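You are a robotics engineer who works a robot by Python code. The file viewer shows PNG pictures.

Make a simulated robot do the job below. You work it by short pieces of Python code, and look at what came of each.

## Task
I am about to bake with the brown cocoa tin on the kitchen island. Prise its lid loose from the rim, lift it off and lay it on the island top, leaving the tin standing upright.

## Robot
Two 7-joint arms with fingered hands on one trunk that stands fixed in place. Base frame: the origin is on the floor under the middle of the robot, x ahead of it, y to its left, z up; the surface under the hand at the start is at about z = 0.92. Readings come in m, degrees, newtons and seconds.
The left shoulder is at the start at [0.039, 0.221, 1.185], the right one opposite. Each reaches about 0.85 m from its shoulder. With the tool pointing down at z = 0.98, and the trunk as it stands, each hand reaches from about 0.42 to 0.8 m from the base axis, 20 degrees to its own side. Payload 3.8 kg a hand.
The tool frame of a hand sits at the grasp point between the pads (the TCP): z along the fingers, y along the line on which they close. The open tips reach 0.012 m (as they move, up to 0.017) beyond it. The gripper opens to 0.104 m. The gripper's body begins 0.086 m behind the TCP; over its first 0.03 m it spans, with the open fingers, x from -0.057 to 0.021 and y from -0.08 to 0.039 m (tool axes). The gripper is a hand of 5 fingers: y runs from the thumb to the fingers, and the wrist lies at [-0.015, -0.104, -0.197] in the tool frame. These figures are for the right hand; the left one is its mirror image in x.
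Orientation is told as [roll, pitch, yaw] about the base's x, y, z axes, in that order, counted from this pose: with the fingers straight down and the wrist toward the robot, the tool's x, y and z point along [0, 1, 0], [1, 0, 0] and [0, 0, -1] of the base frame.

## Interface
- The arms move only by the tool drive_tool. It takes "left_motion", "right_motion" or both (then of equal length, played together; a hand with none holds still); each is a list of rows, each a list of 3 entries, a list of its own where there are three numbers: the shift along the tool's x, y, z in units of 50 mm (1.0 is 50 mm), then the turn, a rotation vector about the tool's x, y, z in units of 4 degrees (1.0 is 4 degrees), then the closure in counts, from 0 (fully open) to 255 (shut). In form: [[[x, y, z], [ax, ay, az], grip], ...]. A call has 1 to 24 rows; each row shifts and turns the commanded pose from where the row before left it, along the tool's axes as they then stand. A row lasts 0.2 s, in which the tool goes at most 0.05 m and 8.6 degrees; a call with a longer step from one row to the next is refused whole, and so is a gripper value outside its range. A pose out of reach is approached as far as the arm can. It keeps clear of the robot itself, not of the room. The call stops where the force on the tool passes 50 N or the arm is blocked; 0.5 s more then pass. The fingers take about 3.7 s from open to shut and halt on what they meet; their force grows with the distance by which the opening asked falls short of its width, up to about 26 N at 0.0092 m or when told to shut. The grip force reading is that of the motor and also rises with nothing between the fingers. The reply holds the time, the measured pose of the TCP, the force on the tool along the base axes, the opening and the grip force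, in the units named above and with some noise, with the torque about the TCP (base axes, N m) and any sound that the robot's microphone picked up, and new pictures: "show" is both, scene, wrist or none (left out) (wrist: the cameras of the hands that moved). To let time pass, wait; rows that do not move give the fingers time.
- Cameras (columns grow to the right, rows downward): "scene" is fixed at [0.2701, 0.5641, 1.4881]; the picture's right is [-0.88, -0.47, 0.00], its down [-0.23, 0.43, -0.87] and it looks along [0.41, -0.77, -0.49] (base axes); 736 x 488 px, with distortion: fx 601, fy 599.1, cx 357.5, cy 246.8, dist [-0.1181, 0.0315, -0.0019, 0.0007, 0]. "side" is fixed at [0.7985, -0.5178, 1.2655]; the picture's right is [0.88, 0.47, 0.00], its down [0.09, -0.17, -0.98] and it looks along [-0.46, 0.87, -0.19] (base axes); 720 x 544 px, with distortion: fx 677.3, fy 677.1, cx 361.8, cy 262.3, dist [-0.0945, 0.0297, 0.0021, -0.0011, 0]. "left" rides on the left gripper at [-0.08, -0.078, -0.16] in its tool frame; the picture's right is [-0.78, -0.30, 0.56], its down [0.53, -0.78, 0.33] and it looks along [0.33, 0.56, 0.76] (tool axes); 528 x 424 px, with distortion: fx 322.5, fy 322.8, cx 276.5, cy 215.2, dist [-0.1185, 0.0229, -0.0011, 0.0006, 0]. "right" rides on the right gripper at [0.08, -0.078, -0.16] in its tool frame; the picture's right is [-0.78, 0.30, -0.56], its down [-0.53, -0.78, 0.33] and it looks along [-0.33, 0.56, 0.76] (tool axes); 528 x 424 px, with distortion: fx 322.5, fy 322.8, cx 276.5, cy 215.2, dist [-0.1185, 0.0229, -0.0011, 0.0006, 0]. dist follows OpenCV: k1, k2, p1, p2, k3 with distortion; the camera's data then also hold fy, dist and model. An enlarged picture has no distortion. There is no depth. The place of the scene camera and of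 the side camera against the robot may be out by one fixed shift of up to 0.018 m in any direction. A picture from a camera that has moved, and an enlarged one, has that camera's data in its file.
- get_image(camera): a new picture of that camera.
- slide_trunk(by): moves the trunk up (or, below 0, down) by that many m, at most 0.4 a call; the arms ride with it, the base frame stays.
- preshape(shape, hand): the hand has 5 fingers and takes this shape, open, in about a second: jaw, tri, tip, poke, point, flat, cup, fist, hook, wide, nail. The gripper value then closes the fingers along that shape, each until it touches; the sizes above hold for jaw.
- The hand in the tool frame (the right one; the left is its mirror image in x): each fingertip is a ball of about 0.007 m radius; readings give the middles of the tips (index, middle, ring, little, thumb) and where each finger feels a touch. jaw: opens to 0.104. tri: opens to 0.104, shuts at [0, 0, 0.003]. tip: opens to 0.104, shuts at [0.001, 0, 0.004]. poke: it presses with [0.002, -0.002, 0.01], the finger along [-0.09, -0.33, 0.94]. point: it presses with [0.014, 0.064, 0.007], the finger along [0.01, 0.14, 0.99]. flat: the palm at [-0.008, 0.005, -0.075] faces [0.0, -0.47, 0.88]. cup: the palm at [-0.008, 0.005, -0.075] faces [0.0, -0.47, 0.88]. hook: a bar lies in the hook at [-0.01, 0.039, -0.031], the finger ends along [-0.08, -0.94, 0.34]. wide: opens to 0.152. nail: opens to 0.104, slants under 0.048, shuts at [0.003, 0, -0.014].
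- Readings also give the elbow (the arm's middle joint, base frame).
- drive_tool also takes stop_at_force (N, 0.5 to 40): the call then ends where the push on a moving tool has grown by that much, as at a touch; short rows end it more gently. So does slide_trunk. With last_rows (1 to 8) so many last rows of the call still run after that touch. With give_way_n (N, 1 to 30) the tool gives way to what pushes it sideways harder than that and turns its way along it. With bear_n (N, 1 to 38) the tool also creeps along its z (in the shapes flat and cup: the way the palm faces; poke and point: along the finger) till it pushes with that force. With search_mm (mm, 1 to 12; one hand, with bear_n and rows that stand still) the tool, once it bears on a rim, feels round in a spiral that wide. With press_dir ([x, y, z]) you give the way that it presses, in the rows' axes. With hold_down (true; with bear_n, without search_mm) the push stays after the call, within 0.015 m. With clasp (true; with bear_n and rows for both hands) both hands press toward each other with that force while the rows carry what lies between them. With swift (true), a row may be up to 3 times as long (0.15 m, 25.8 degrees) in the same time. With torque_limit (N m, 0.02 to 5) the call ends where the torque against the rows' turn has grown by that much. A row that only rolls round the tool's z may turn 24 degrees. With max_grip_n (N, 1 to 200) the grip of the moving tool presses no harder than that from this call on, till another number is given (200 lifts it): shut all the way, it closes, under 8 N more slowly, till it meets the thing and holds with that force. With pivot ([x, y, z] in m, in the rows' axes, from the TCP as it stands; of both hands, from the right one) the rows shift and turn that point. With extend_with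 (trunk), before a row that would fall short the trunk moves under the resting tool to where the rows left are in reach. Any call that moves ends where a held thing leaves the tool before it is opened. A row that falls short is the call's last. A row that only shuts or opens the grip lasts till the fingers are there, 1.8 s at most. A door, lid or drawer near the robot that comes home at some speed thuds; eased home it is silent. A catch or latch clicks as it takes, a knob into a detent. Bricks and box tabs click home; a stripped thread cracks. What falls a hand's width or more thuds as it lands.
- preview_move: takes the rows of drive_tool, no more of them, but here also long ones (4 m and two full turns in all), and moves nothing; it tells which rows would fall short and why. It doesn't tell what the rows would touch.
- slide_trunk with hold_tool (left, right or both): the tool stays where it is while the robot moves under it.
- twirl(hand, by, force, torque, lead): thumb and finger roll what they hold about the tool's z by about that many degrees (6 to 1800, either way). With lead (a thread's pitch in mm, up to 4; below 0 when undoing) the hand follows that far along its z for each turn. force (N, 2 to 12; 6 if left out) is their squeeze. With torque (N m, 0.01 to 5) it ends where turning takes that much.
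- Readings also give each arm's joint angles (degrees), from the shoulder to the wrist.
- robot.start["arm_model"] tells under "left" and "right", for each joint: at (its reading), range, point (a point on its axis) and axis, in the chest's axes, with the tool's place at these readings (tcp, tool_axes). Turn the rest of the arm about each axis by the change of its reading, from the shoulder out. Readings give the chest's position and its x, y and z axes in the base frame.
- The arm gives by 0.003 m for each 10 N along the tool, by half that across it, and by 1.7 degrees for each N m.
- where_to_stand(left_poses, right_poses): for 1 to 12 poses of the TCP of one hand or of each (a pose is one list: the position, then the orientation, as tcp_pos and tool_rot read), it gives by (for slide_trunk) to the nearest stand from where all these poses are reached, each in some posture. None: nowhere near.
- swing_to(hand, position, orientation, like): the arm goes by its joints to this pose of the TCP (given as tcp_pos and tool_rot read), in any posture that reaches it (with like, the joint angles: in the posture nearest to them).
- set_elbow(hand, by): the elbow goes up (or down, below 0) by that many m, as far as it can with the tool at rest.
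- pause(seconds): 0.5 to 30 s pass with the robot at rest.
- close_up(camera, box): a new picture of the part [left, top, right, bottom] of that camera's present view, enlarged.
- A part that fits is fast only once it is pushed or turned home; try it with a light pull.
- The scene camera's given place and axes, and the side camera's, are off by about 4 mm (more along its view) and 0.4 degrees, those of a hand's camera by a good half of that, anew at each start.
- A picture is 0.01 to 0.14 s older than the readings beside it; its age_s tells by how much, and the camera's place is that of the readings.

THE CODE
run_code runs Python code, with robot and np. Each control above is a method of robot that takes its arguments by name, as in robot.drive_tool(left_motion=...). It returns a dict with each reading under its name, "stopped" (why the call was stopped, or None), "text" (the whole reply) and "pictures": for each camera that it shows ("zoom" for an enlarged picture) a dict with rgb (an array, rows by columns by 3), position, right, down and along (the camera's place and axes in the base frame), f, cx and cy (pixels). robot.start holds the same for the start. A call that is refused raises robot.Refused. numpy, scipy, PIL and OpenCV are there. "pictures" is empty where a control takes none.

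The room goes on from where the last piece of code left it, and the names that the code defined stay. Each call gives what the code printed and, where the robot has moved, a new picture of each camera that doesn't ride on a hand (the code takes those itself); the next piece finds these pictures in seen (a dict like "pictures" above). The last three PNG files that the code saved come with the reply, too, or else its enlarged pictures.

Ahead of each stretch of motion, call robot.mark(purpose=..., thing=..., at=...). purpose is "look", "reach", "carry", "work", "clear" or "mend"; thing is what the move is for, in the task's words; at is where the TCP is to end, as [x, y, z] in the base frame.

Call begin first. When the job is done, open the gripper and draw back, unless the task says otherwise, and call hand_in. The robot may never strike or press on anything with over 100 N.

Request:
begin()

```text
The code runs in /workdir/runs/start0.
time: 0.0
left_tcp_pos: [0.4088, 0.2295, 1.236]
left_tool_rot: [0.0, 0.0, 0.0]
left_force: [-0.1, -0.5, 0.2]
left_wrist_torque: [-0.03, -0.03, 0.0]
left_gripper_width: 0.1037
left_gripper_force: 0.1
left_shape: jaw
left_fingertips: [[-0.007, 0.0578, 0.002], [0.0107, 0.0588, 0.0036], [0.0281, 0.06, -0.0001], [0.0426, 0.0573, -0.0185], [-0.0004, -0.0592, 0.0026]]
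left_joint angles: [92.2, 56.9, -36.4, 119.6, 79.4, -115.2, 50.3]
left_elbow: [0.2139, 0.4551, 1.1958]
right_tcp_pos: [0.5362, -0.134, 1.2091]
right_tool_rot: [0.0, -0.1, 0.0]
right_force: [-0.2, 1.2, 0.1]
right_wrist_torque: [0.01, -0.03, 0.01]
right_gripper_width: 0.1036
right_gripper_force: 0.1
right_shape: jaw
right_fingertips: [[0.0057, 0.0584, 0.0026], [-0.0116, 0.0587, 0.0034], [-0.0276, 0.0593, -0.0002], [-0.0428, 0.057, -0.0191], [-0.0006, -0.0589, 0.0027]]
right_joint angles: [100.3, 37.0, -57.7, 96.8, -114.6, 103.0, -130.4]
right_elbow: [0.2872, -0.3777, 1.2187]
trunk travel left (down, up): [-0.26, 0.196]
chest position: [-0.0011, 0.0003, 1.189]
chest axes: [[0.9947, -0.0004, -0.1024], [0.0004, 1.0, 0.0], [0.1024, 0.0, 0.9947]]
at 0 s; pictures: scene, side
```

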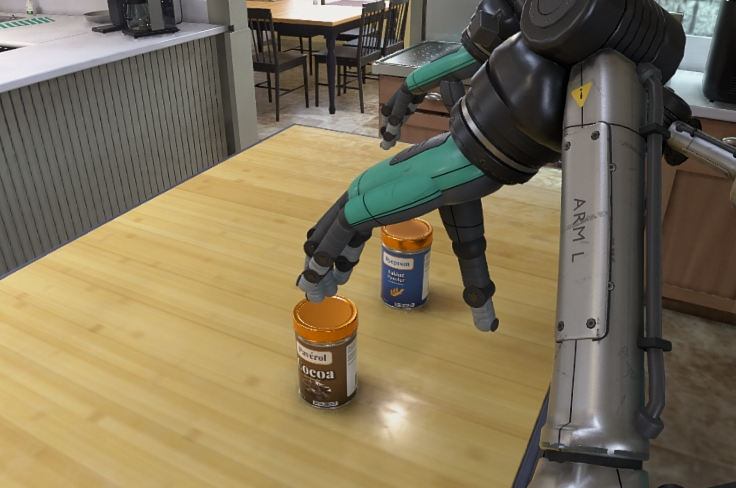

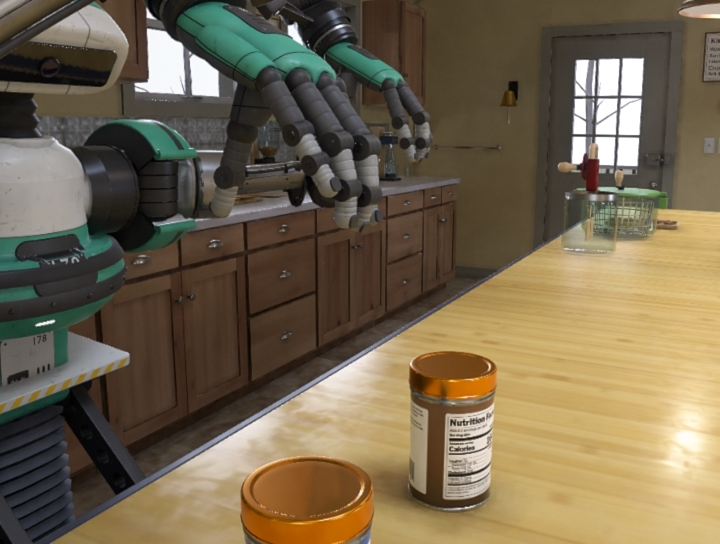

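```python
import json
from PIL import Image
print({k:v for k,v in robot.start.items() if k not in ('pictures','text')})
z1=robot.close_up(camera='scene', box=[265,280,390,420])
z2=robot.close_up(camera='side', box=[380,335,530,525])
for n,z in (('z1',z1),('z2',z2)):
    p=z['pictures']['zoom']; print({k:(v if k!='rgb' else v.shape) for k,v in p.items()})
    Image.fromarray(p['rgb']).save(n+'.png')
print({k:(v if k!='rgb' else v.shape) for k,v in robot.start['pictures']['scene'].items()})
```

```text
{'stopped': None, 'time': 0.0, 'left_tcp_pos': [0.4088, 0.2295, 1.236], 'left_tool_rot': [0.0, 0.0, 0.0], 'left_force': [-0.1, -0.5, 0.2], 'left_wrist_torque': [-0.03, -0.03, 0.0], 'left_gripper_width': 0.1037, 'left_gripper_force': 0.1, 'left_shape': 'jaw', 'left_fingertips': [[-0.007, 0.0578, 0.002], [0.0107, 0.0588, 0.0036], [0.0281, 0.06, -0.0001], [0.0426, 0.0573, -0.0185], [-0.0004, -0.0592, 0.0026]], 'left_joint angles': [92.2, 56.9, -36.4, 119.6, 79.4, -115.2, 50.3], 'left_elbow': [0.2139, 0.4551, 1.1958], 'right_tcp_pos': [0.5362, -0.134, 1.2091], 'right_tool_rot': [0.0, -0.1, 0.0], 'right_force': [-0.2, 1.2, 0.1], 'right_wrist_torque': [0.01, -0.03, 0.01], 'right_gripper_width': 0.1036, 'right_gripper_force': 0.1, 'right_shape': 'jaw', 'right_fingertips': [[0.0057, 0.0584, 0.0026], [-0.0116, 0.0587, 0.0034], [-0.0276, 0.0593, -0.0002], [-0.0428, 0.057, -0.0191], [-0.0006, -0.0589, 0.0027]], 'right_joint angles': [100.3, 37.0, -57.7, 96.8, -114.6, 103.0, -130.4], 'right_elbow': [0.2872, -0.3777, 1.2187], 'trunk travel left (down, up)': [-0.26, 0.196], 'chest position': [-0.0011, 0.0003, 1.189], 'chest axes': [[0.9947, -0.0004, -0.1024], [0.0004, 1.0, 0.0], [0.1024, 0.0, 0.9947]], 'arm_model': {'left': {'at': [92.22, 56.88, -36.4, 119.61, 79.35, -115.17, 50.27], 'range':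 [[-66.0, 170.0], [-23.0, 147.0], [-147.0, 147.0], [2.0, 144.0], [-164.0, 164.0], [-115.0, 115.0], [-172.0, 172.0]], 'point': [[0.0397, 0.152, 0.0002], [0.0397, 0.2211, 0.0002], [0.0875, 0.2944, 0.0021], [0.2129, 0.456, 0.0308], [0.2479, 0.3998, 0.1175], [0.2779, 0.2447, 0.2748], [0.3153, 0.2446, 0.2345]], 'axis': [[0.0, -1.0, 0.0], [-0.0391, 0.0, 0.9992], [-0.546, -0.8375, -0.0214], [0.6968, -0.4398, -0.5667], [-0.1347, 0.6957, -0.7055], [-0.5637, -0.6394, -0.5229], [-0.6803, 0.0003, 0.733]], 'slides': [False, False, False, False, False, False, False], 'tcp': [0.402, 0.2296, 0.0893], 'tool_axes': [[0.0, 1.0, -0.0004], [0.9948, 0.0, 0.1022], [0.1022, -0.0004, -0.9948]]}, 'right': {'at': [100.3, 37.02, -57.75, 96.82, -114.62, 103.05, -130.38], 'range': [[-66.0, 170.0], [-23.0, 147.0], [-147.0, 147.0], [2.0, 144.0], [-164.0, 164.0], [-115.0, 115.0], [-172.0, 172.0]], 'point': [[0.0397, -0.1521, 0.0002], [0.0397, -0.2211, 0.0002], [0.1085, -0.2739, 0.0128], [0.2811, -0.377, 0.0602], [0.338, -0.3144, 0.129], [0.407, -0.149, 0.2617], [0.4444, -0.149, 0.2214]], 'axis': [[0.0, -1.0, 0.0], [0.1791, 0.0, -0.9838], [0.7855, -0.6021, 0.143], [-0.4676, -0.4261, 0.7745], [0.3092, 0.742, 0.5949], [-0.5581, 0.6481, -0.5182], [0.6804, -0.0002, -0.7329]], 'slides': [False, False, False, False, False, False, False], 'tcp': [0.531, -0.134, 0.0762], 'tool_axes': [[0.0003, 1.0, 0.0001], [0.9948, -0.0003, 0.1023], [0.1023, 0.0, -0.9948]]}}}
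{'position': array([0.2701, 0.5641, 1.4881]), 'right': array([-0.8808, -0.4735,  0.    ]), 'down': array([-0.2309,  0.4295, -0.8731]), 'along': array([ 0.4134, -0.769 , -0.4876]), 'f': 2043.8, 'cx': 471.7, 'cy': -113.5, 'age_s': 0.087, 'rgb': (486, 736, 3)}
{'position': array([ 0.7985, -0.5178,  1.2655]), 'right': array([0.8817, 0.4718, 0.    ]), 'down': array([ 0.0885, -0.1654, -0.9822]), 'along': array([-0.4635,  0.866 , -0.1876]), 'f': 1901.3, 'cx': 93.6, 'cy': -204.3, 'age_s': 0.036, 'rgb': (546, 720, 3)}
{'position': array([0.2701, 0.5641, 1.4881]), 'right': array([-0.8808, -0.4735,  0.    ]), 'down': array([-0.2309,  0.4295, -0.8731]), 'along': array([ 0.4134, -0.769 , -0.4876]), 'f': 601.0, 'cx': 357.5, 'cy': 246.8, 'fy': 599.1, 'dist': array([-0.1181,  0.0315, -0.0019,  0.0007,  0.    ]), 'model': 'radial', 'age_s': 0.087, 'rgb': (488, 736, 3)}
at 0 s; pictures: z1.png, z2.png
```

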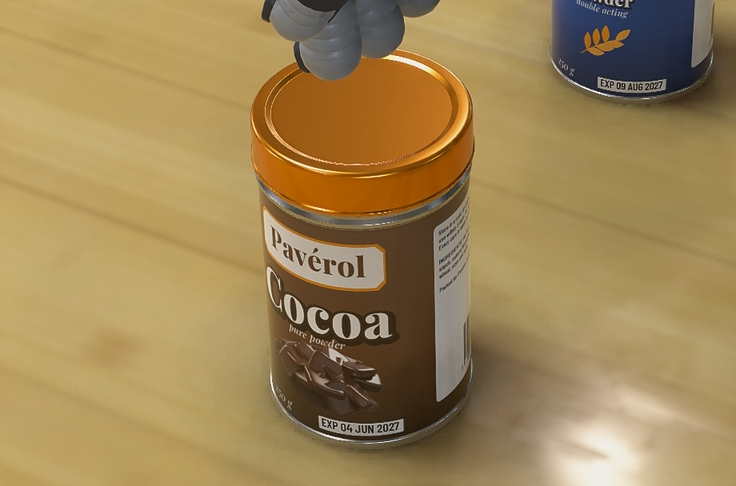

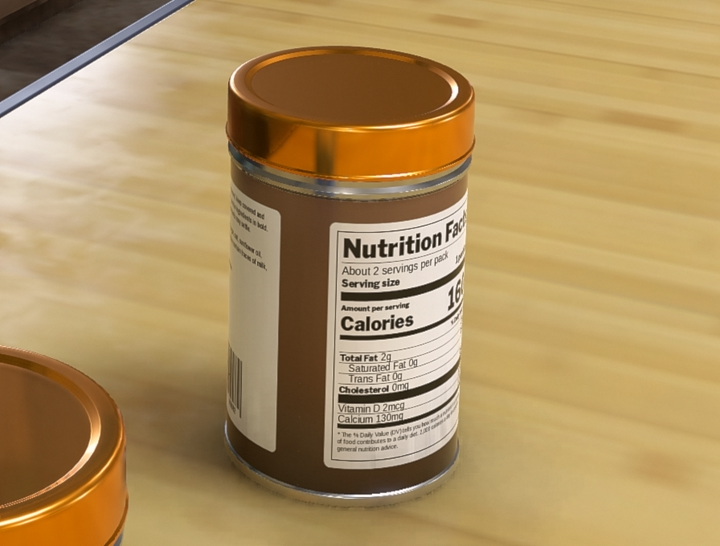

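```python
import cv2
from scipy.optimize import least_squares
from scipy.spatial.transform import Rotation as Rot
def ray(p,u,v):
    if 'dist' in p:
        K=np.array([[p['f'],0,p['cx']],[0,p.get('fy',p['f']),p['cy']],[0,0,1]])
        x,y=cv2.undistortPoints(np.array([[[u,v]]],float),K,np.array(p['dist']))[0,0]
    else:
        x,y=(u-p['cx'])/p['f'],(v-p['cy'])/p['f']
    d=np.array(p['along'])+x*np.array(p['right'])+y*np.array(p['down'])
    return np.array(p['position']),d/np.linalg.norm(d)
def proj(p,X):
    X=np.atleast_2d(X)-np.array(p['position'])
    z=X@np.array(p['along']);x=X@np.array(p['right'])/z;y=X@np.array(p['down'])/z
    if 'dist' in p:
        k1,k2,p1,p2,k3=p['dist'];r2=x*x+y*y;s=1+k1*r2+k2*r2*r2+k3*r2**3
        x,y=x*s+2*p1*x*y+p2*(r2+2*x*x),y*s+p1*(r2+2*y*y)+2*p2*x*y
    return np.stack([p['cx']+p['f']*x,p['cy']+p.get('fy',p['f'])*y],1)
def tri(rs):
    A=sum(np.eye(3)-np.outer(d,d) for o,d in rs);b=sum((np.eye(3)-np.outer(d,d))@o for o,d in rs)
    X=np.linalg.solve(A,b);return X,[np.linalg.norm(np.cross(X-o,d)) for o,d in rs]
def onz(p,u,v,z):
    o,d=ray(p,u,v);return o+d*(z-o[2])/d[2]
P1=z1['pictures']['zoom'];P2=z2['pictures']['zoom']
print('top centre',tri([ray(P1,361.5,112),ray(P2,352,85)]))
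for uv in [(250,113),(474,113),(362,179)]: print(onz(P1,*uv,1.04))
for uv in [(229,82),(476,92),(352,127),(352,45)]: print(onz(P2,*uv,1.04))
for uv in [(270,385),(473,385),(368,449)]: print(onz(P1,*uv,.92))
for uv in [(223,440),(461,455),(345,508)]: print(onz(P2,*uv,.92))
l=robot.get_image(camera='left');r=robot.get_image(camera='right')
Image.fromarray(l['pictures']['left']['rgb']).save('l.png');Image.fromarray(r['pictures']['right']['rgb']).save('r.png')
```

```text
top centre (array([0.59258938, 0.04775482, 1.05500696]), [np.float64(0.0004340086811450198), np.float64(0.0004340086811448338)])
[0.64074763 0.05029915 1.04      ]
[0.56672207 0.01050452 1.04      ]
[0.58292365 0.06511315 1.04      ]
[0.53812793 0.07010684 1.04      ]
[0.6182044  0.10118736 1.04      ]
[0.59217019 0.04873535 1.04      ]
[0.5618245  0.12967241 1.04      ]
[0.63015684 0.06334277 0.92      ]
[0.55921268 0.02520465 0.92      ]
[0.57802717 0.07492856 0.92      ]
[0.55054692 0.04120981 0.92      ]
[0.62683587 0.07078672 0.92      ]
[0.60337678 0.02101194 0.92      ]
at 0 s; pictures: l.png, r.png
```

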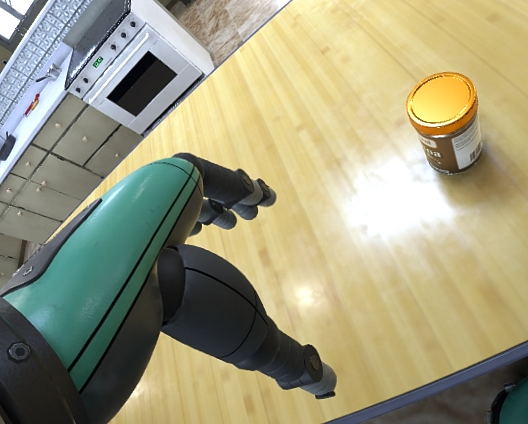

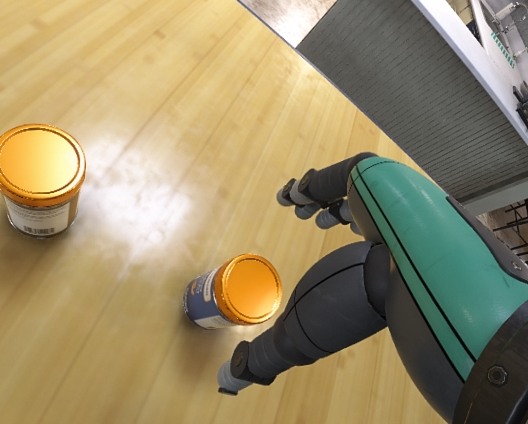

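```python
z3=robot.close_up(camera='left', box=[380,60,515,185])
z4=robot.close_up(camera='right', box=[0,112,150,248])
z5=robot.close_up(camera='right', box=[170,235,300,345])
for n,z in (('z3',z3),('z4',z4),('z5',z5)):
    p=z['pictures']['zoom']; print({k:(v if k!='rgb' else v.shape) for k,v in p.items()})
    Image.fromarray(p['rgb']).save(n+'.png')
P3=z3['pictures']['zoom'];P4=z4['pictures']['zoom'];P5=z5['pictures']['zoom']
```

```text
{'position': array([0.3322, 0.1494, 1.3951]), 'right': array([-0.296 , -0.7773, -0.5552]), 'down': array([-0.7772,  0.5339, -0.3332]), 'along': array([ 0.5554,  0.3328, -0.7621]), 'f': 984.0, 'cx': -294.9, 'cy': 517.9, 'age_s': 0.045, 'rgb': (425, 528, 3)}
{'position': array([ 0.4572, -0.0539,  1.3693]), 'right': array([ 0.2956, -0.7763,  0.5567]), 'down': array([-0.7775, -0.5342, -0.332 ]), 'along': array([ 0.5551, -0.3347, -0.7615]), 'f': 911.9, 'cx': 880.3, 'cy': 322.2, 'age_s': 0.048, 'rgb': (425, 528, 3)}
{'position': array([ 0.4572, -0.0539,  1.3693]), 'right': array([ 0.2956, -0.7763,  0.5567]), 'down': array([-0.7775, -0.5342, -0.332 ]), 'along': array([ 0.5551, -0.3347, -0.7615]), 'f': 1196.5, 'cx': 424.0, 'cy': -73.4, 'age_s': 0.048, 'rgb': (425, 528, 3)}
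at 0 s; pictures: z3.png, z4.png, z5.png
```

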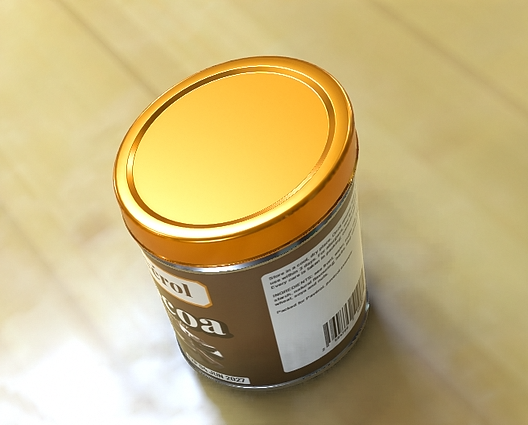

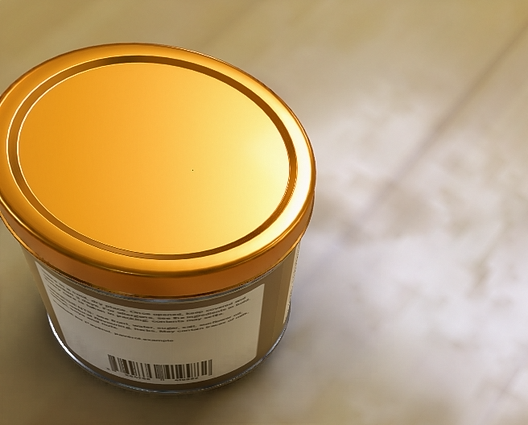

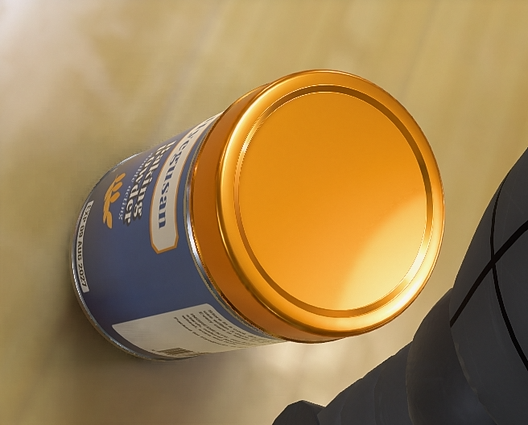

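```python
print(tri([ray(P3,231,148),ray(P4,153,157)]))
def circ(c,r,z,n=180):
    a=np.linspace(0,2*np.pi,n);return np.stack([c[0]+r*np.cos(a),c[1]+r*np.sin(a),np.full(n,z)],1)
# groove outer edge points
g3=[(126,170),(137,125),(180,84),(230,68),(265,66),(310,78),(335,118),(320,168),(270,210),(205,229),(160,220),(135,196)]
g4=[(7,145),(25,97),(70,66),(135,55),(200,65),(260,98),(297,165),(280,218),(230,249),(165,260),(90,245),(30,201)]
b3=[(186,360),(215,383),(255,391),(300,383),(345,355),(369,312)]
b4=[(50,325),(80,366),(130,389),(180,394),(235,382),(275,350)]
def res(q):
    x,y,zt,rg,rb,zb=q
    out=[]
    for P,g in((P3,g3),(P4,g4)):
        out+=[np.linalg.norm(onz(P,*uv,zt)[:2]-[x,y])-rg for uv in g]
    for P,g in((P3,b3),(P4,b4)):
        out+=[np.linalg.norm(onz(P,*uv,zb)[:2]-[x,y])-rb for uv in g]
    return out
s=least_squares(res,[.59,.05,1.05,.035,.04,.92]);print(s.x,np.std(s.fun))
g1=[(265,110),(290,72),(400,58),(440,77),(458,110),(440,148),(400,166),(362,170),(310,162),(275,138)]
g2=[(244,80),(280,58),(350,51),(420,60),(460,87),(430,110),(360,118),(280,106)]
b1=[(272,395),(300,430),(368,449),(430,436),(470,395)]
b2=[(224,445),(260,487),(345,508),(420,496),(458,465)]
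def res2(q):
    x,y,zt,rg,rb,zb=q
    out=[]
    for P,g in((P1,g1),(P2,g2)):
        out+=[np.linalg.norm(onz(P,*uv,zt)[:2]-[x,y])-rg for uv in g]
    for P,g in((P1,b1),(P2,b2)):
        out+=[np.linalg.norm(onz(P,*uv,zb)[:2]-[x,y])-rb for uv in g]
    return out
s2=least_squares(res2,[.59,.05,1.05,.035,.04,.92]);print(s2.x,np.std(s2.fun))
def overlay(P,curves,scale=1):
    im=cv2.resize(P['rgb'],None,fx=scale,fy=scale).copy()
    for c in curves:
        for u,v in proj(P,c): cv2.circle(im,(int(round((u+.5)*scale-.5)),int(round((v+.5)*scale-.5))),1 if len(c)>20 else 4,(0,255,255),-1)
    return im
for n,P,q in(('a',P2,s2.x),('b',P3,s.x),('c',P1,s2.x)):
    Image.fromarray(overlay(P,[circ(q,.041,q[2]-.002,70),circ(q,.0415,q[2]-.019,70),circ(q,q[4],q[5],70)],2)).save(n+'.png')
print('blue',onz(P5,331,201,s.x[2]), tri([ray(P5,331,201),ray(robot.start['pictures']['side'],306,487),ray(robot.start['pictures']['scene'],407,228)]))
S=robot.start['pictures']
for uv in [(549,383),(513,487),(295,125),(0,280),(560,170)]: print(onz(S['scene'],*uv,.92))
```

```text
(array([0.58018572, 0.04821814, 1.06078714]), [np.float64(0.0010011177729885264), np.float64(0.0010011177729885993)])
[0.58406648 0.04805878 1.05843377 0.03435808 0.03878876 0.92987752] 0.0007376599575358715
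[0.59239192 0.04724396 1.05579682 0.0348817  0.03955133 0.92702212] 0.0011771901206182325
blue [ 0.58205877 -0.19395297  1.05843377] (array([ 0.58936227, -0.19894403,  1.05506176]), [np.float64(0.0059990770950263984), np.float64(0.002499869811601936), np.float64(0.006790343310449598)])
[ 0.33104438 -0.11345628  0.92      ]
[0.32622872 0.08341275 0.92      ]
[ 1.28562002 -0.91904069  0.92      ]
[1.26881645 0.09007458 0.92      ]
[ 0.48622056 -0.93331378  0.92      ]
at 0 s; pictures: a.png, b.png, c.png
```

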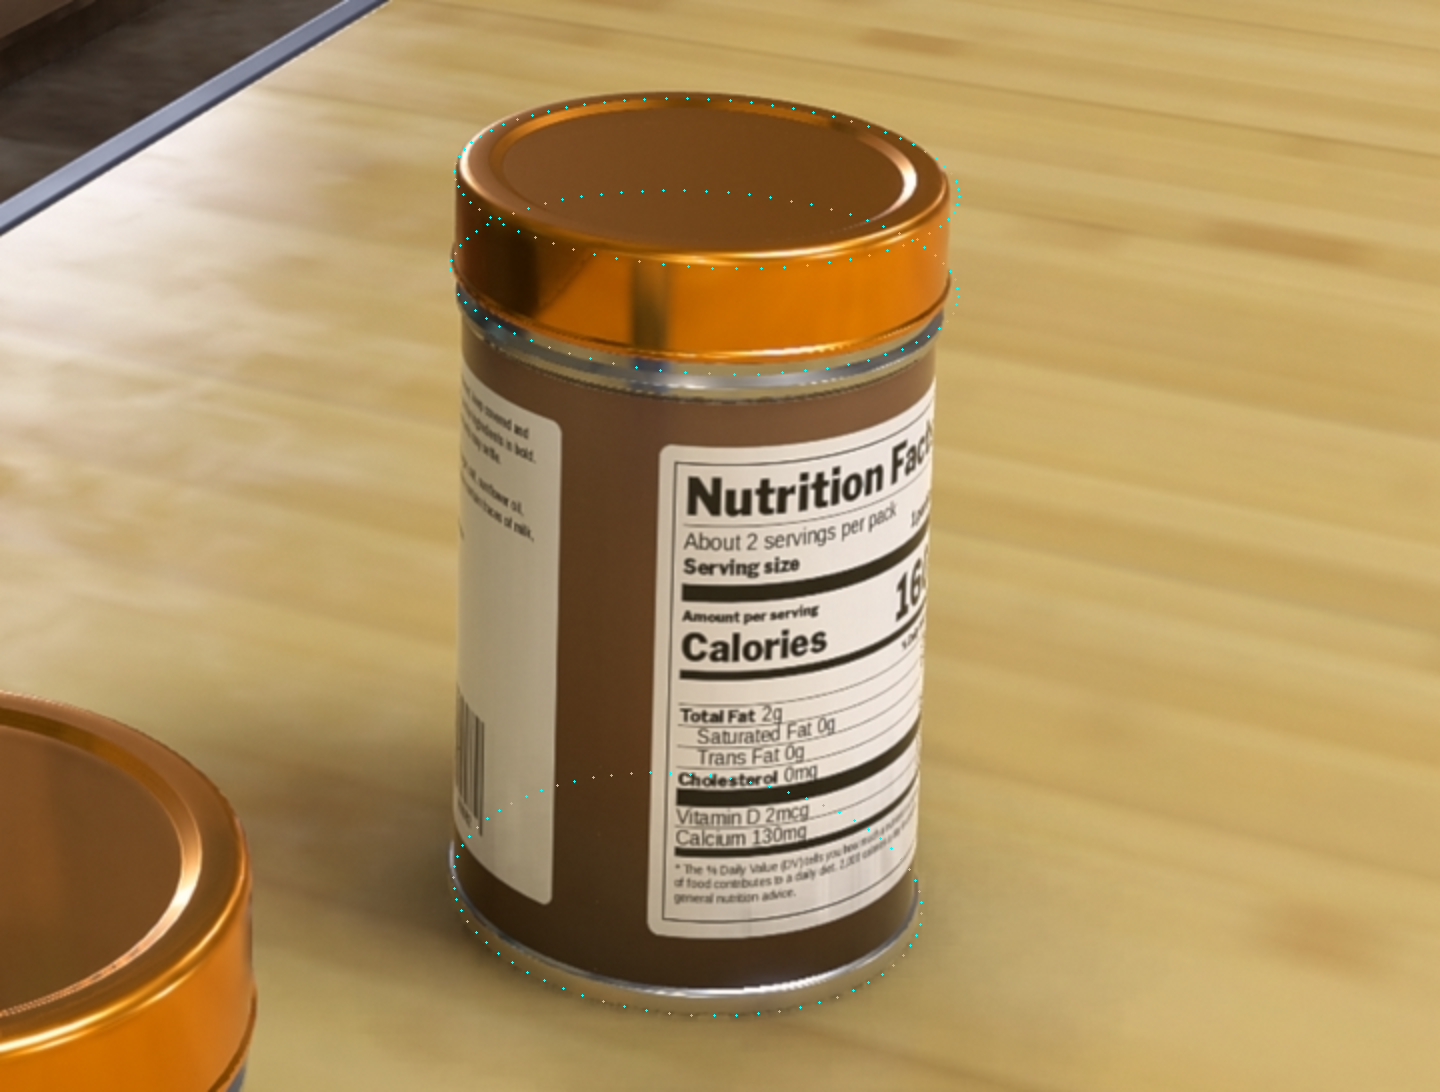

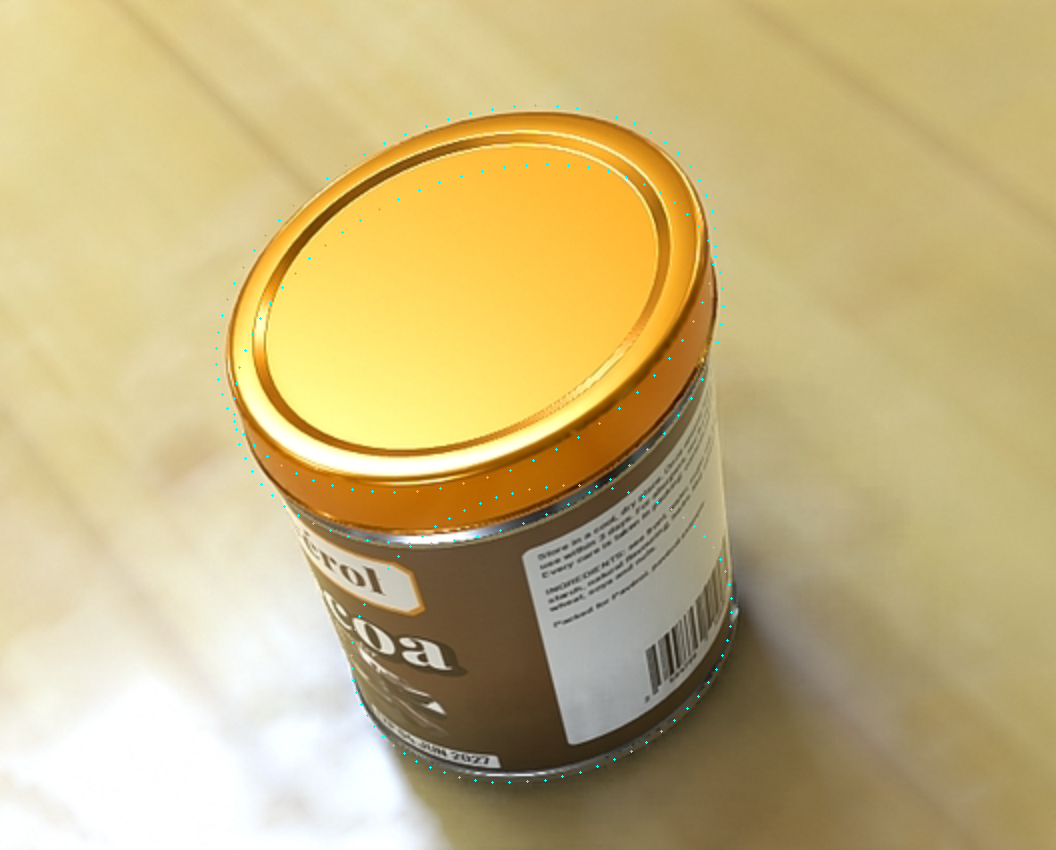

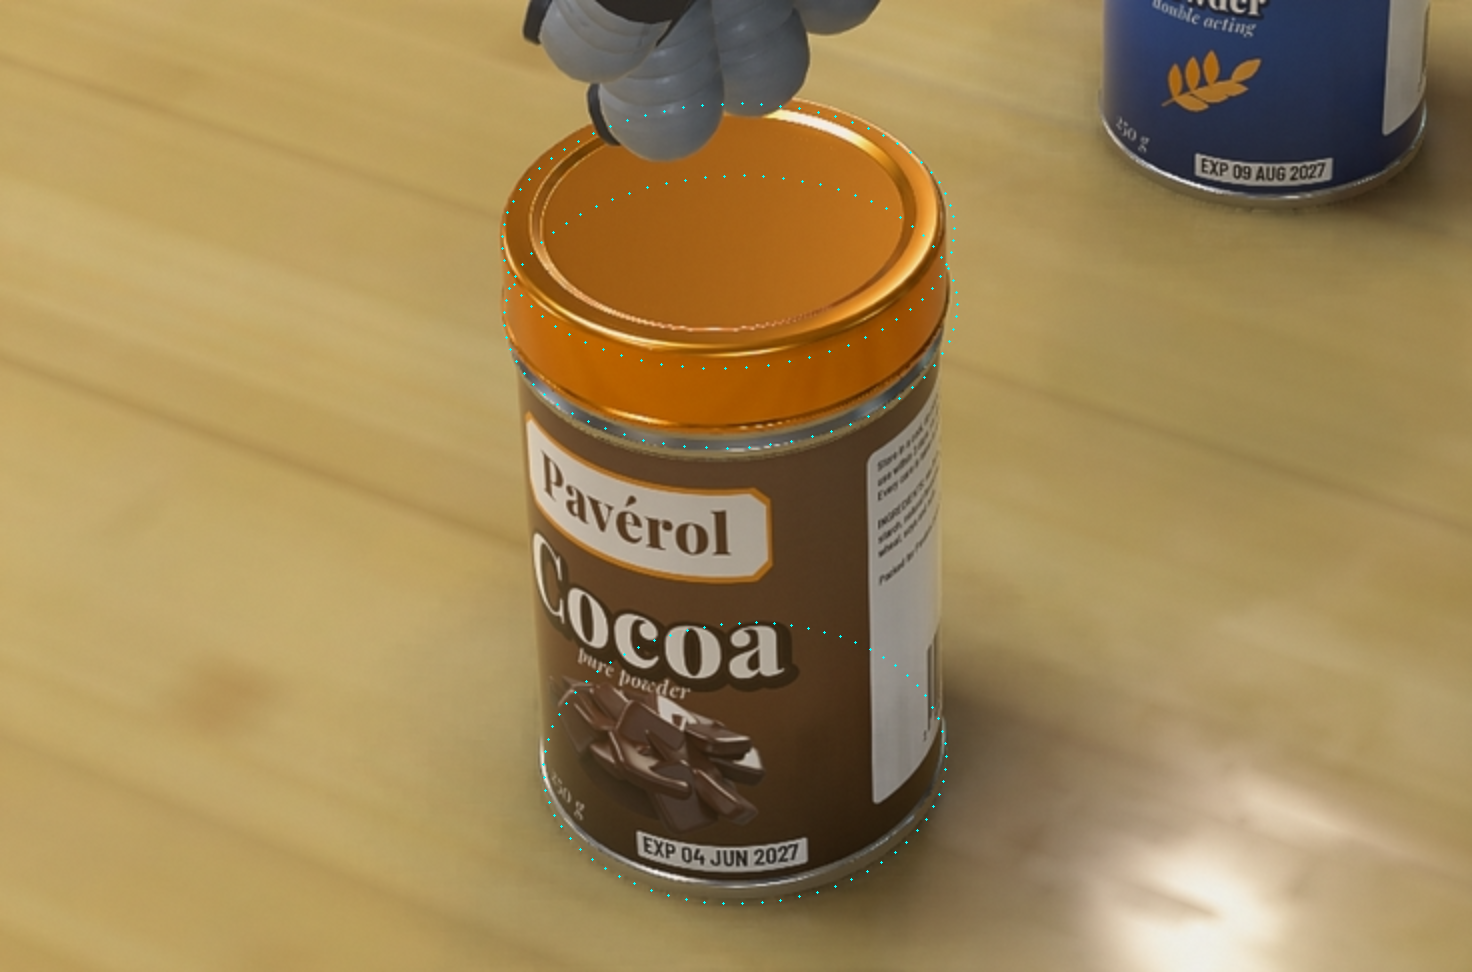

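```python
R0=np.array([[0,1,0],[1,0,0],[0,0,-1.]]).T
def Rof(rpy): return Rot.from_euler('xyz',rpy,degrees=True).as_matrix()@R0
def rpyof(R): return Rot.from_matrix(R@R0.T).as_euler('xyz',degrees=True)
def pose(rd,h): return np.array(rd[h+'_tcp_pos']),Rof(rd[h+'_tool_rot'])
def tips(rd,h):
    p,R=pose(rd,h);return p+np.array(rd[h+'_fingertips'])@R.T
def rows_from(poses,grips):
    out=[]
    for i,((p0,Ra),(p1,Rb)) in enumerate(zip(poses[:-1],poses[1:])):
        g=grips[i] if hasattr(grips,'__len__') else grips
        out.append([(Ra.T@(p1-p0)/.05).round(5).tolist(),(Rot.from_matrix(Ra.T@Rb).as_rotvec(degrees=True)/4).round(5).tolist(),int(g)])
    return out
def path(a,b,n,ctrl=None,ease=True):
    (p0,Ra),(p1,Rb)=a,b;rv=Rot.from_matrix(Ra.T@Rb).as_rotvec();out=[]
    for t in np.linspace(0,1,n+1):
        u=(0.5-0.5*np.cos(np.pi*t))*.7+.3*t if ease else t
        p=p0+(p1-p0)*u if ctrl is None else (1-u)**2*p0+2*u*(1-u)*np.array(ctrl)+u*u*p1
        out.append((p,Ra@Rot.from_rotvec(rv*u).as_matrix()))
    return out
st=robot.start
za=robot.close_up(camera='side', box=[195,110,440,245])['pictures']['zoom']
zb=robot.close_up(camera='scene', box=[285,215,515,345])['pictures']['zoom']
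zc=robot.close_up(camera='scene', box=[360,80,480,165])['pictures']['zoom']
for n,P in(('a',za),('b',zb),('c',zc)):
    Image.fromarray(overlay(P,[tips(st,'left'),tips(st,'right')],2)).save(n+'.png')
C=np.array([.586,.048])
for yaw in (0,10,20):
    RL=Rof([-68,0,yaw]); print(RL.round(2))
    pL=np.array([C[0],C[1],.990])-RL[:,2]*.075
    pv=robot.preview_move(left_motion=rows_from(path(pose(st,'left'),(pL,RL),16),0),right_motion=rows_from(path(pose(st,'right'),(np.array([C[0],C[1],1.10]),Rof([0,0,yaw])),16),0))
    print(pv)
```

```text
[[ 0.    1.    0.  ]
 [ 0.37  0.   -0.93]
 [-0.93  0.   -0.37]]
{'stopped': None, 'text': 'every row is in reach\nleft fingertips at the last pose, as now bent (base frame): [[0.644, 0.112, 1.023], [0.645, 0.118, 1.007], [0.646, 0.128, 0.992], [0.643, 0.151, 0.986], [0.527, 0.115, 1.018]]\nright fingertips at the last pose, as now bent (base frame): [[0.644, 0.054, 1.098], [0.644, 0.037, 1.097], [0.645, 0.02, 1.101], [0.643, 0.005, 1.12], [0.527, 0.048, 1.099]]', 'every row is in reach': '', 'left fingertips at the last pose, as now bent (base frame)': [[0.644, 0.112, 1.023], [0.645, 0.118, 1.007], [0.646, 0.128, 0.992], [0.643, 0.151, 0.986], [0.527, 0.115, 1.018]], 'right fingertips at the last pose, as now bent (base frame)': [[0.644, 0.054, 1.098], [0.644, 0.037, 1.097], [0.645, 0.02, 1.101], [0.643, 0.005, 1.12], [0.527, 0.048, 1.099]], 'pictures': {}}
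[[-0.07  0.98  0.16]
 [ 0.37  0.17 -0.91]
 [-0.93  0.   -0.37]]
{'stopped': None, 'text': 'every row is in reach\nleft fingertips at the last pose, as now bent (base frame): [[0.632, 0.122, 1.023], [0.632, 0.127, 1.007], [0.631, 0.137, 0.992], [0.624, 0.159, 0.986], [0.516, 0.104, 1.018]]\nright fingertips at the last pose, as now bent (base frame): [[0.642, 0.064, 1.098], [0.646, 0.047, 1.097], [0.648, 0.031, 1.101], [0.649, 0.016, 1.12], [0.527, 0.038, 1.099]]', 'every row is in reach': '', 'left fingertips at the last pose, as now bent (base frame)': [[0.632, 0.122, 1.023], [0.632, 0.127, 1.007], [0.631, 0.137, 0.992], [0.624, 0.159, 0.986], [0.516, 0.104, 1.018]], 'right fingertips at the last pose, as now bent (base frame)': [[0.642, 0.064, 1.098], [0.646, 0.047, 1.097], [0.648, 0.031, 1.101], [0.649, 0.016, 1.12], [0.527, 0.038, 1.099]], 'pictures': {}}
[[-0.13  0.94  0.32]
 [ 0.35  0.34 -0.87]
 [-0.93  0.   -0.37]]
{'stopped': None, 'text': 'every row is in reach\nleft fingertips at the last pose, as now bent (base frame): [[0.619, 0.129, 1.022], [0.618, 0.134, 1.006], [0.615, 0.144, 0.992], [0.605, 0.165, 0.985], [0.508, 0.092, 1.017]]\nright fingertips at the last pose, as now bent (base frame): [[0.638, 0.073, 1.097], [0.645, 0.058, 1.096], [0.651, 0.042, 1.1], [0.654, 0.027, 1.119], [0.53, 0.028, 1.099]]', 'every row is in reach': '', 'left fingertips at the last pose, as now bent (base frame)': [[0.619, 0.129, 1.022], [0.618, 0.134, 1.006], [0.615, 0.144, 0.992], [0.605, 0.165, 0.985], [0.508, 0.092, 1.017]], 'right fingertips at the last pose, as now bent (base frame)': [[0.638, 0.073, 1.097], [0.645, 0.058, 1.096], [0.651, 0.042, 1.1], [0.654, 0.027, 1.119], [0.53, 0.028, 1.099]], 'pictures': {}}
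at 0 s; pictures: scene, side, a.png, b.png, c.png
```

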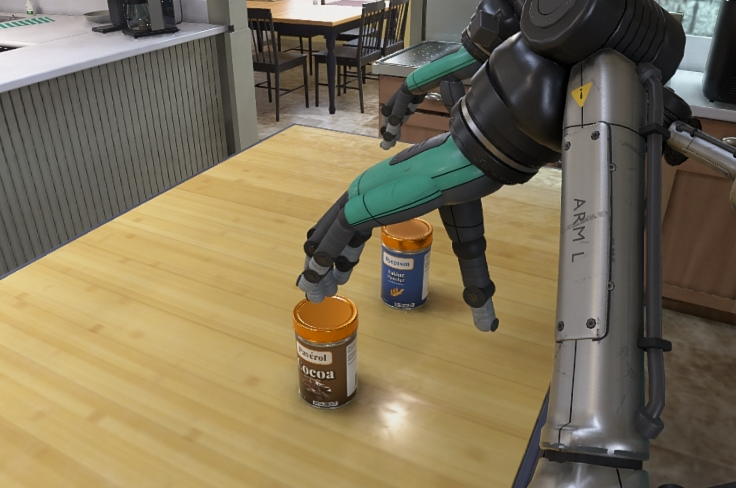

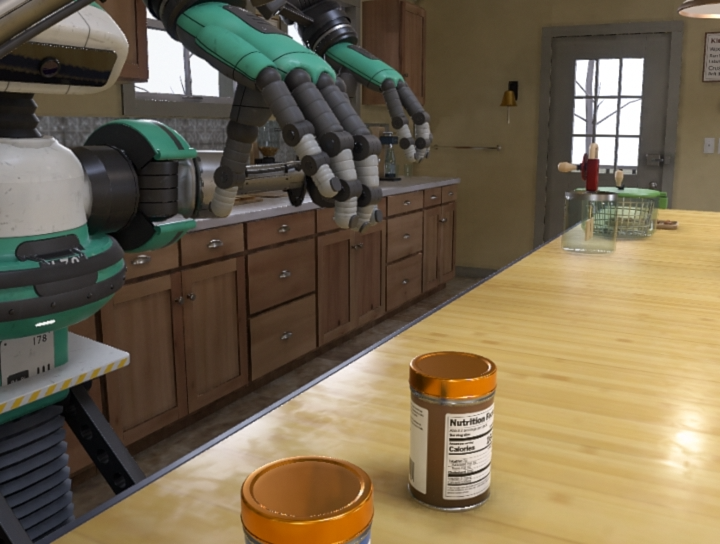

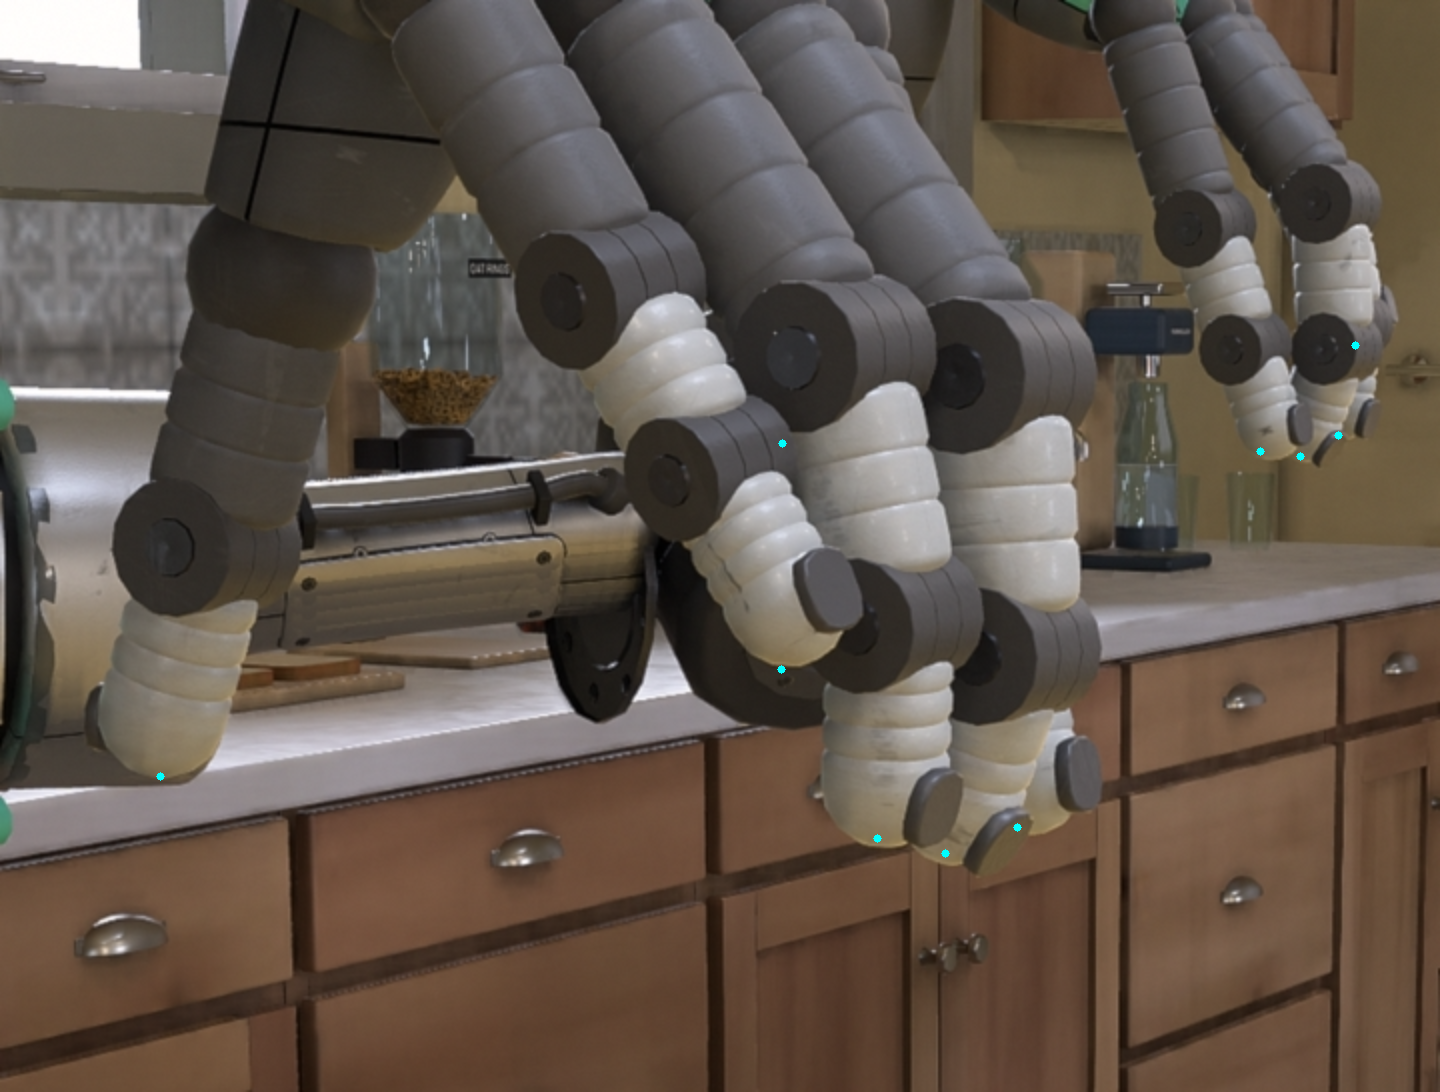

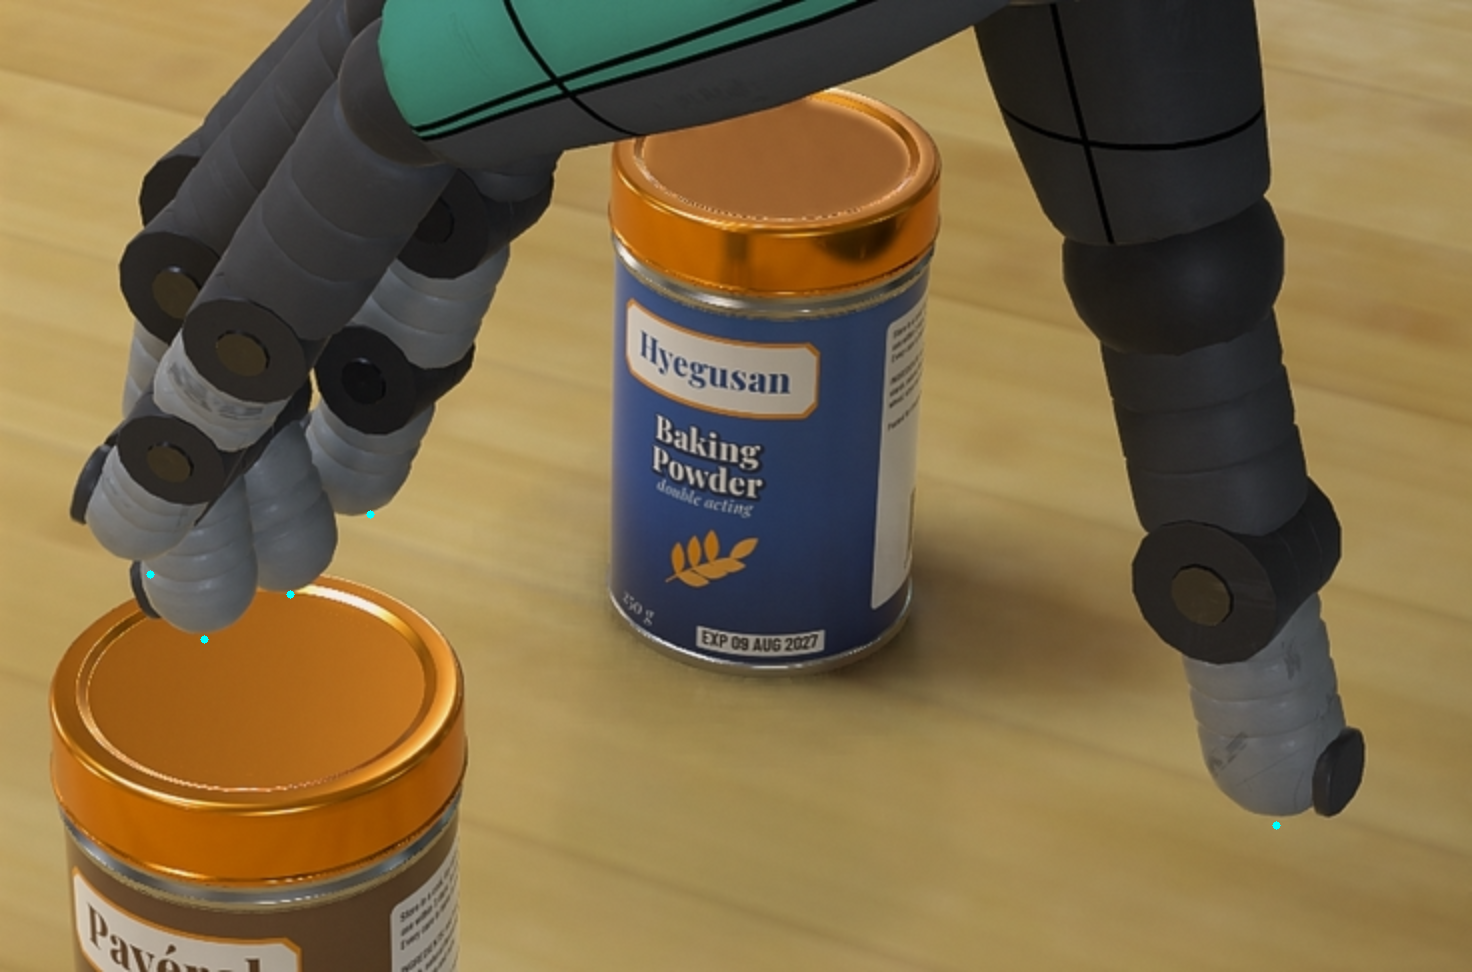

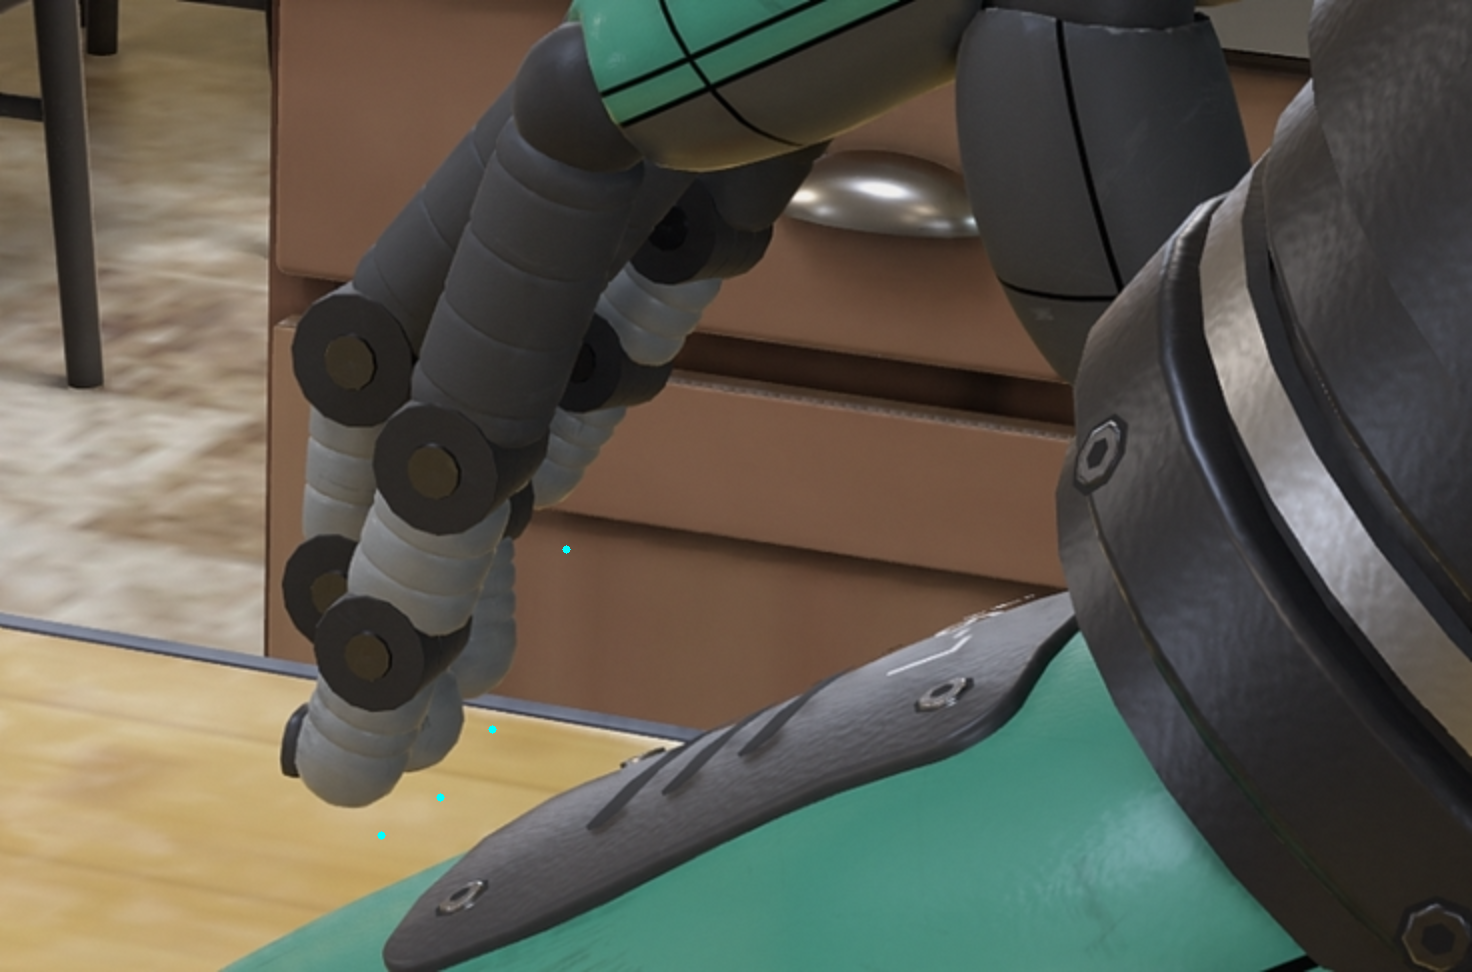

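```python
C=np.array([.587,.048]);YAW=15
RL=Rof([-68,0,YAW]);RR=Rof([0,0,YAW])
pL=np.array([C[0],C[1],.985])-RL[:,2]*.075
pR=np.array([C[0],C[1],1.095])+RR[:,0]*.003
n=16
lm=rows_from(path(pose(st,'left'),(pL,RL),n,ctrl=pL-RL[:,2]*.10+[-.03,0,.02]),0)
rm=rows_from(path(pose(st,'right'),(pR,RR),n,ctrl=pR+[-.005,-.02,.09]),0)
pv=robot.preview_move(left_motion=lm,right_motion=rm);print(pv['text'])
if 'every row is in reach' in pv['text']:
    robot.mark(purpose='reach',thing='brown cocoa tin',at=[float(C[0]),float(C[1]),.985])
    r1=robot.drive_tool(left_motion=lm,right_motion=rm,show='wrist');print(r1['text'])
    for h in('left','right'):
        P=r1['pictures'][h]
        Image.fromarray(overlay(P,[circ(C,.040,1.048,60),circ(C,.039,.92,60),tips(r1,'left'),tips(r1,'right')],2)).save(h+'.png')
```

```text
every row is in reach
left fingertips at the last pose, as now bent (base frame): [[0.626, 0.125, 1.018], [0.626, 0.131, 1.001], [0.624, 0.141, 0.987], [0.615, 0.163, 0.98], [0.513, 0.098, 1.012]]
right fingertips at the last pose, as now bent (base frame): [[0.64, 0.072, 1.093], [0.646, 0.056, 1.092], [0.65, 0.039, 1.096], [0.652, 0.024, 1.115], [0.529, 0.036, 1.094]]
time: 3.7
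left_tcp_pos: [0.5687, 0.1156, 1.0122]
left_tool_rot: [-68.0, 0.1, 14.9]
left_force: [-0.7, -0.1, 0.1]
left_wrist_torque: [0.01, 0.03, -0.01]
left_gripper_width: 0.1037
left_gripper_force: 0.2
left_shape: jaw
left_fingertips: [[-0.007, 0.0578, 0.002], [0.0107, 0.0588, 0.0036], [0.0281, 0.06, -0.0001], [0.0426, 0.0573, -0.0185], [-0.0004, -0.0592, 0.0026]]
left_joint angles: [36.7, 56.8, -38.6, 111.4, 56.4, -24.9, 82.9]
left_elbow: [0.149, 0.4575, 1.0451]
right_tcp_pos: [0.5852, 0.05, 1.0952]
right_tool_rot: [0.2, 0.2, 14.9]
right_force: [-0.5, 0.1, -0.8]
right_wrist_torque: [0.01, -0.01, 0.02]
right_gripper_width: 0.1036
right_gripper_force: 0.0
right_shape: jaw
right_fingertips: [[0.0057, 0.0584, 0.0026], [-0.0116, 0.0587, 0.0034], [-0.0276, 0.0593, -0.0002], [-0.0428, 0.057, -0.0191], [-0.0006, -0.0589, 0.0027]]
right_joint angles: [94.0, 12.6, -68.9, 78.7, -123.4, 84.7, -133.8]
right_elbow: [0.3297, -0.2563, 1.1877]
left joints allow a turn about the tool's z of: [10.0, -150.0]
right joints allow a turn about the tool's z of: [80.0, -30.0]
trunk travel left (down, up): [-0.26, 0.196]
chest position: [-0.0001, -0.0005, 1.1879]
chest axes: [[0.9947, 0.0, -0.1029], [0.0, 1.0, 0.0], [0.1029, 0.0, 0.9947]]
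at 4 s; pictures: scene, side, left.png, right.png
```

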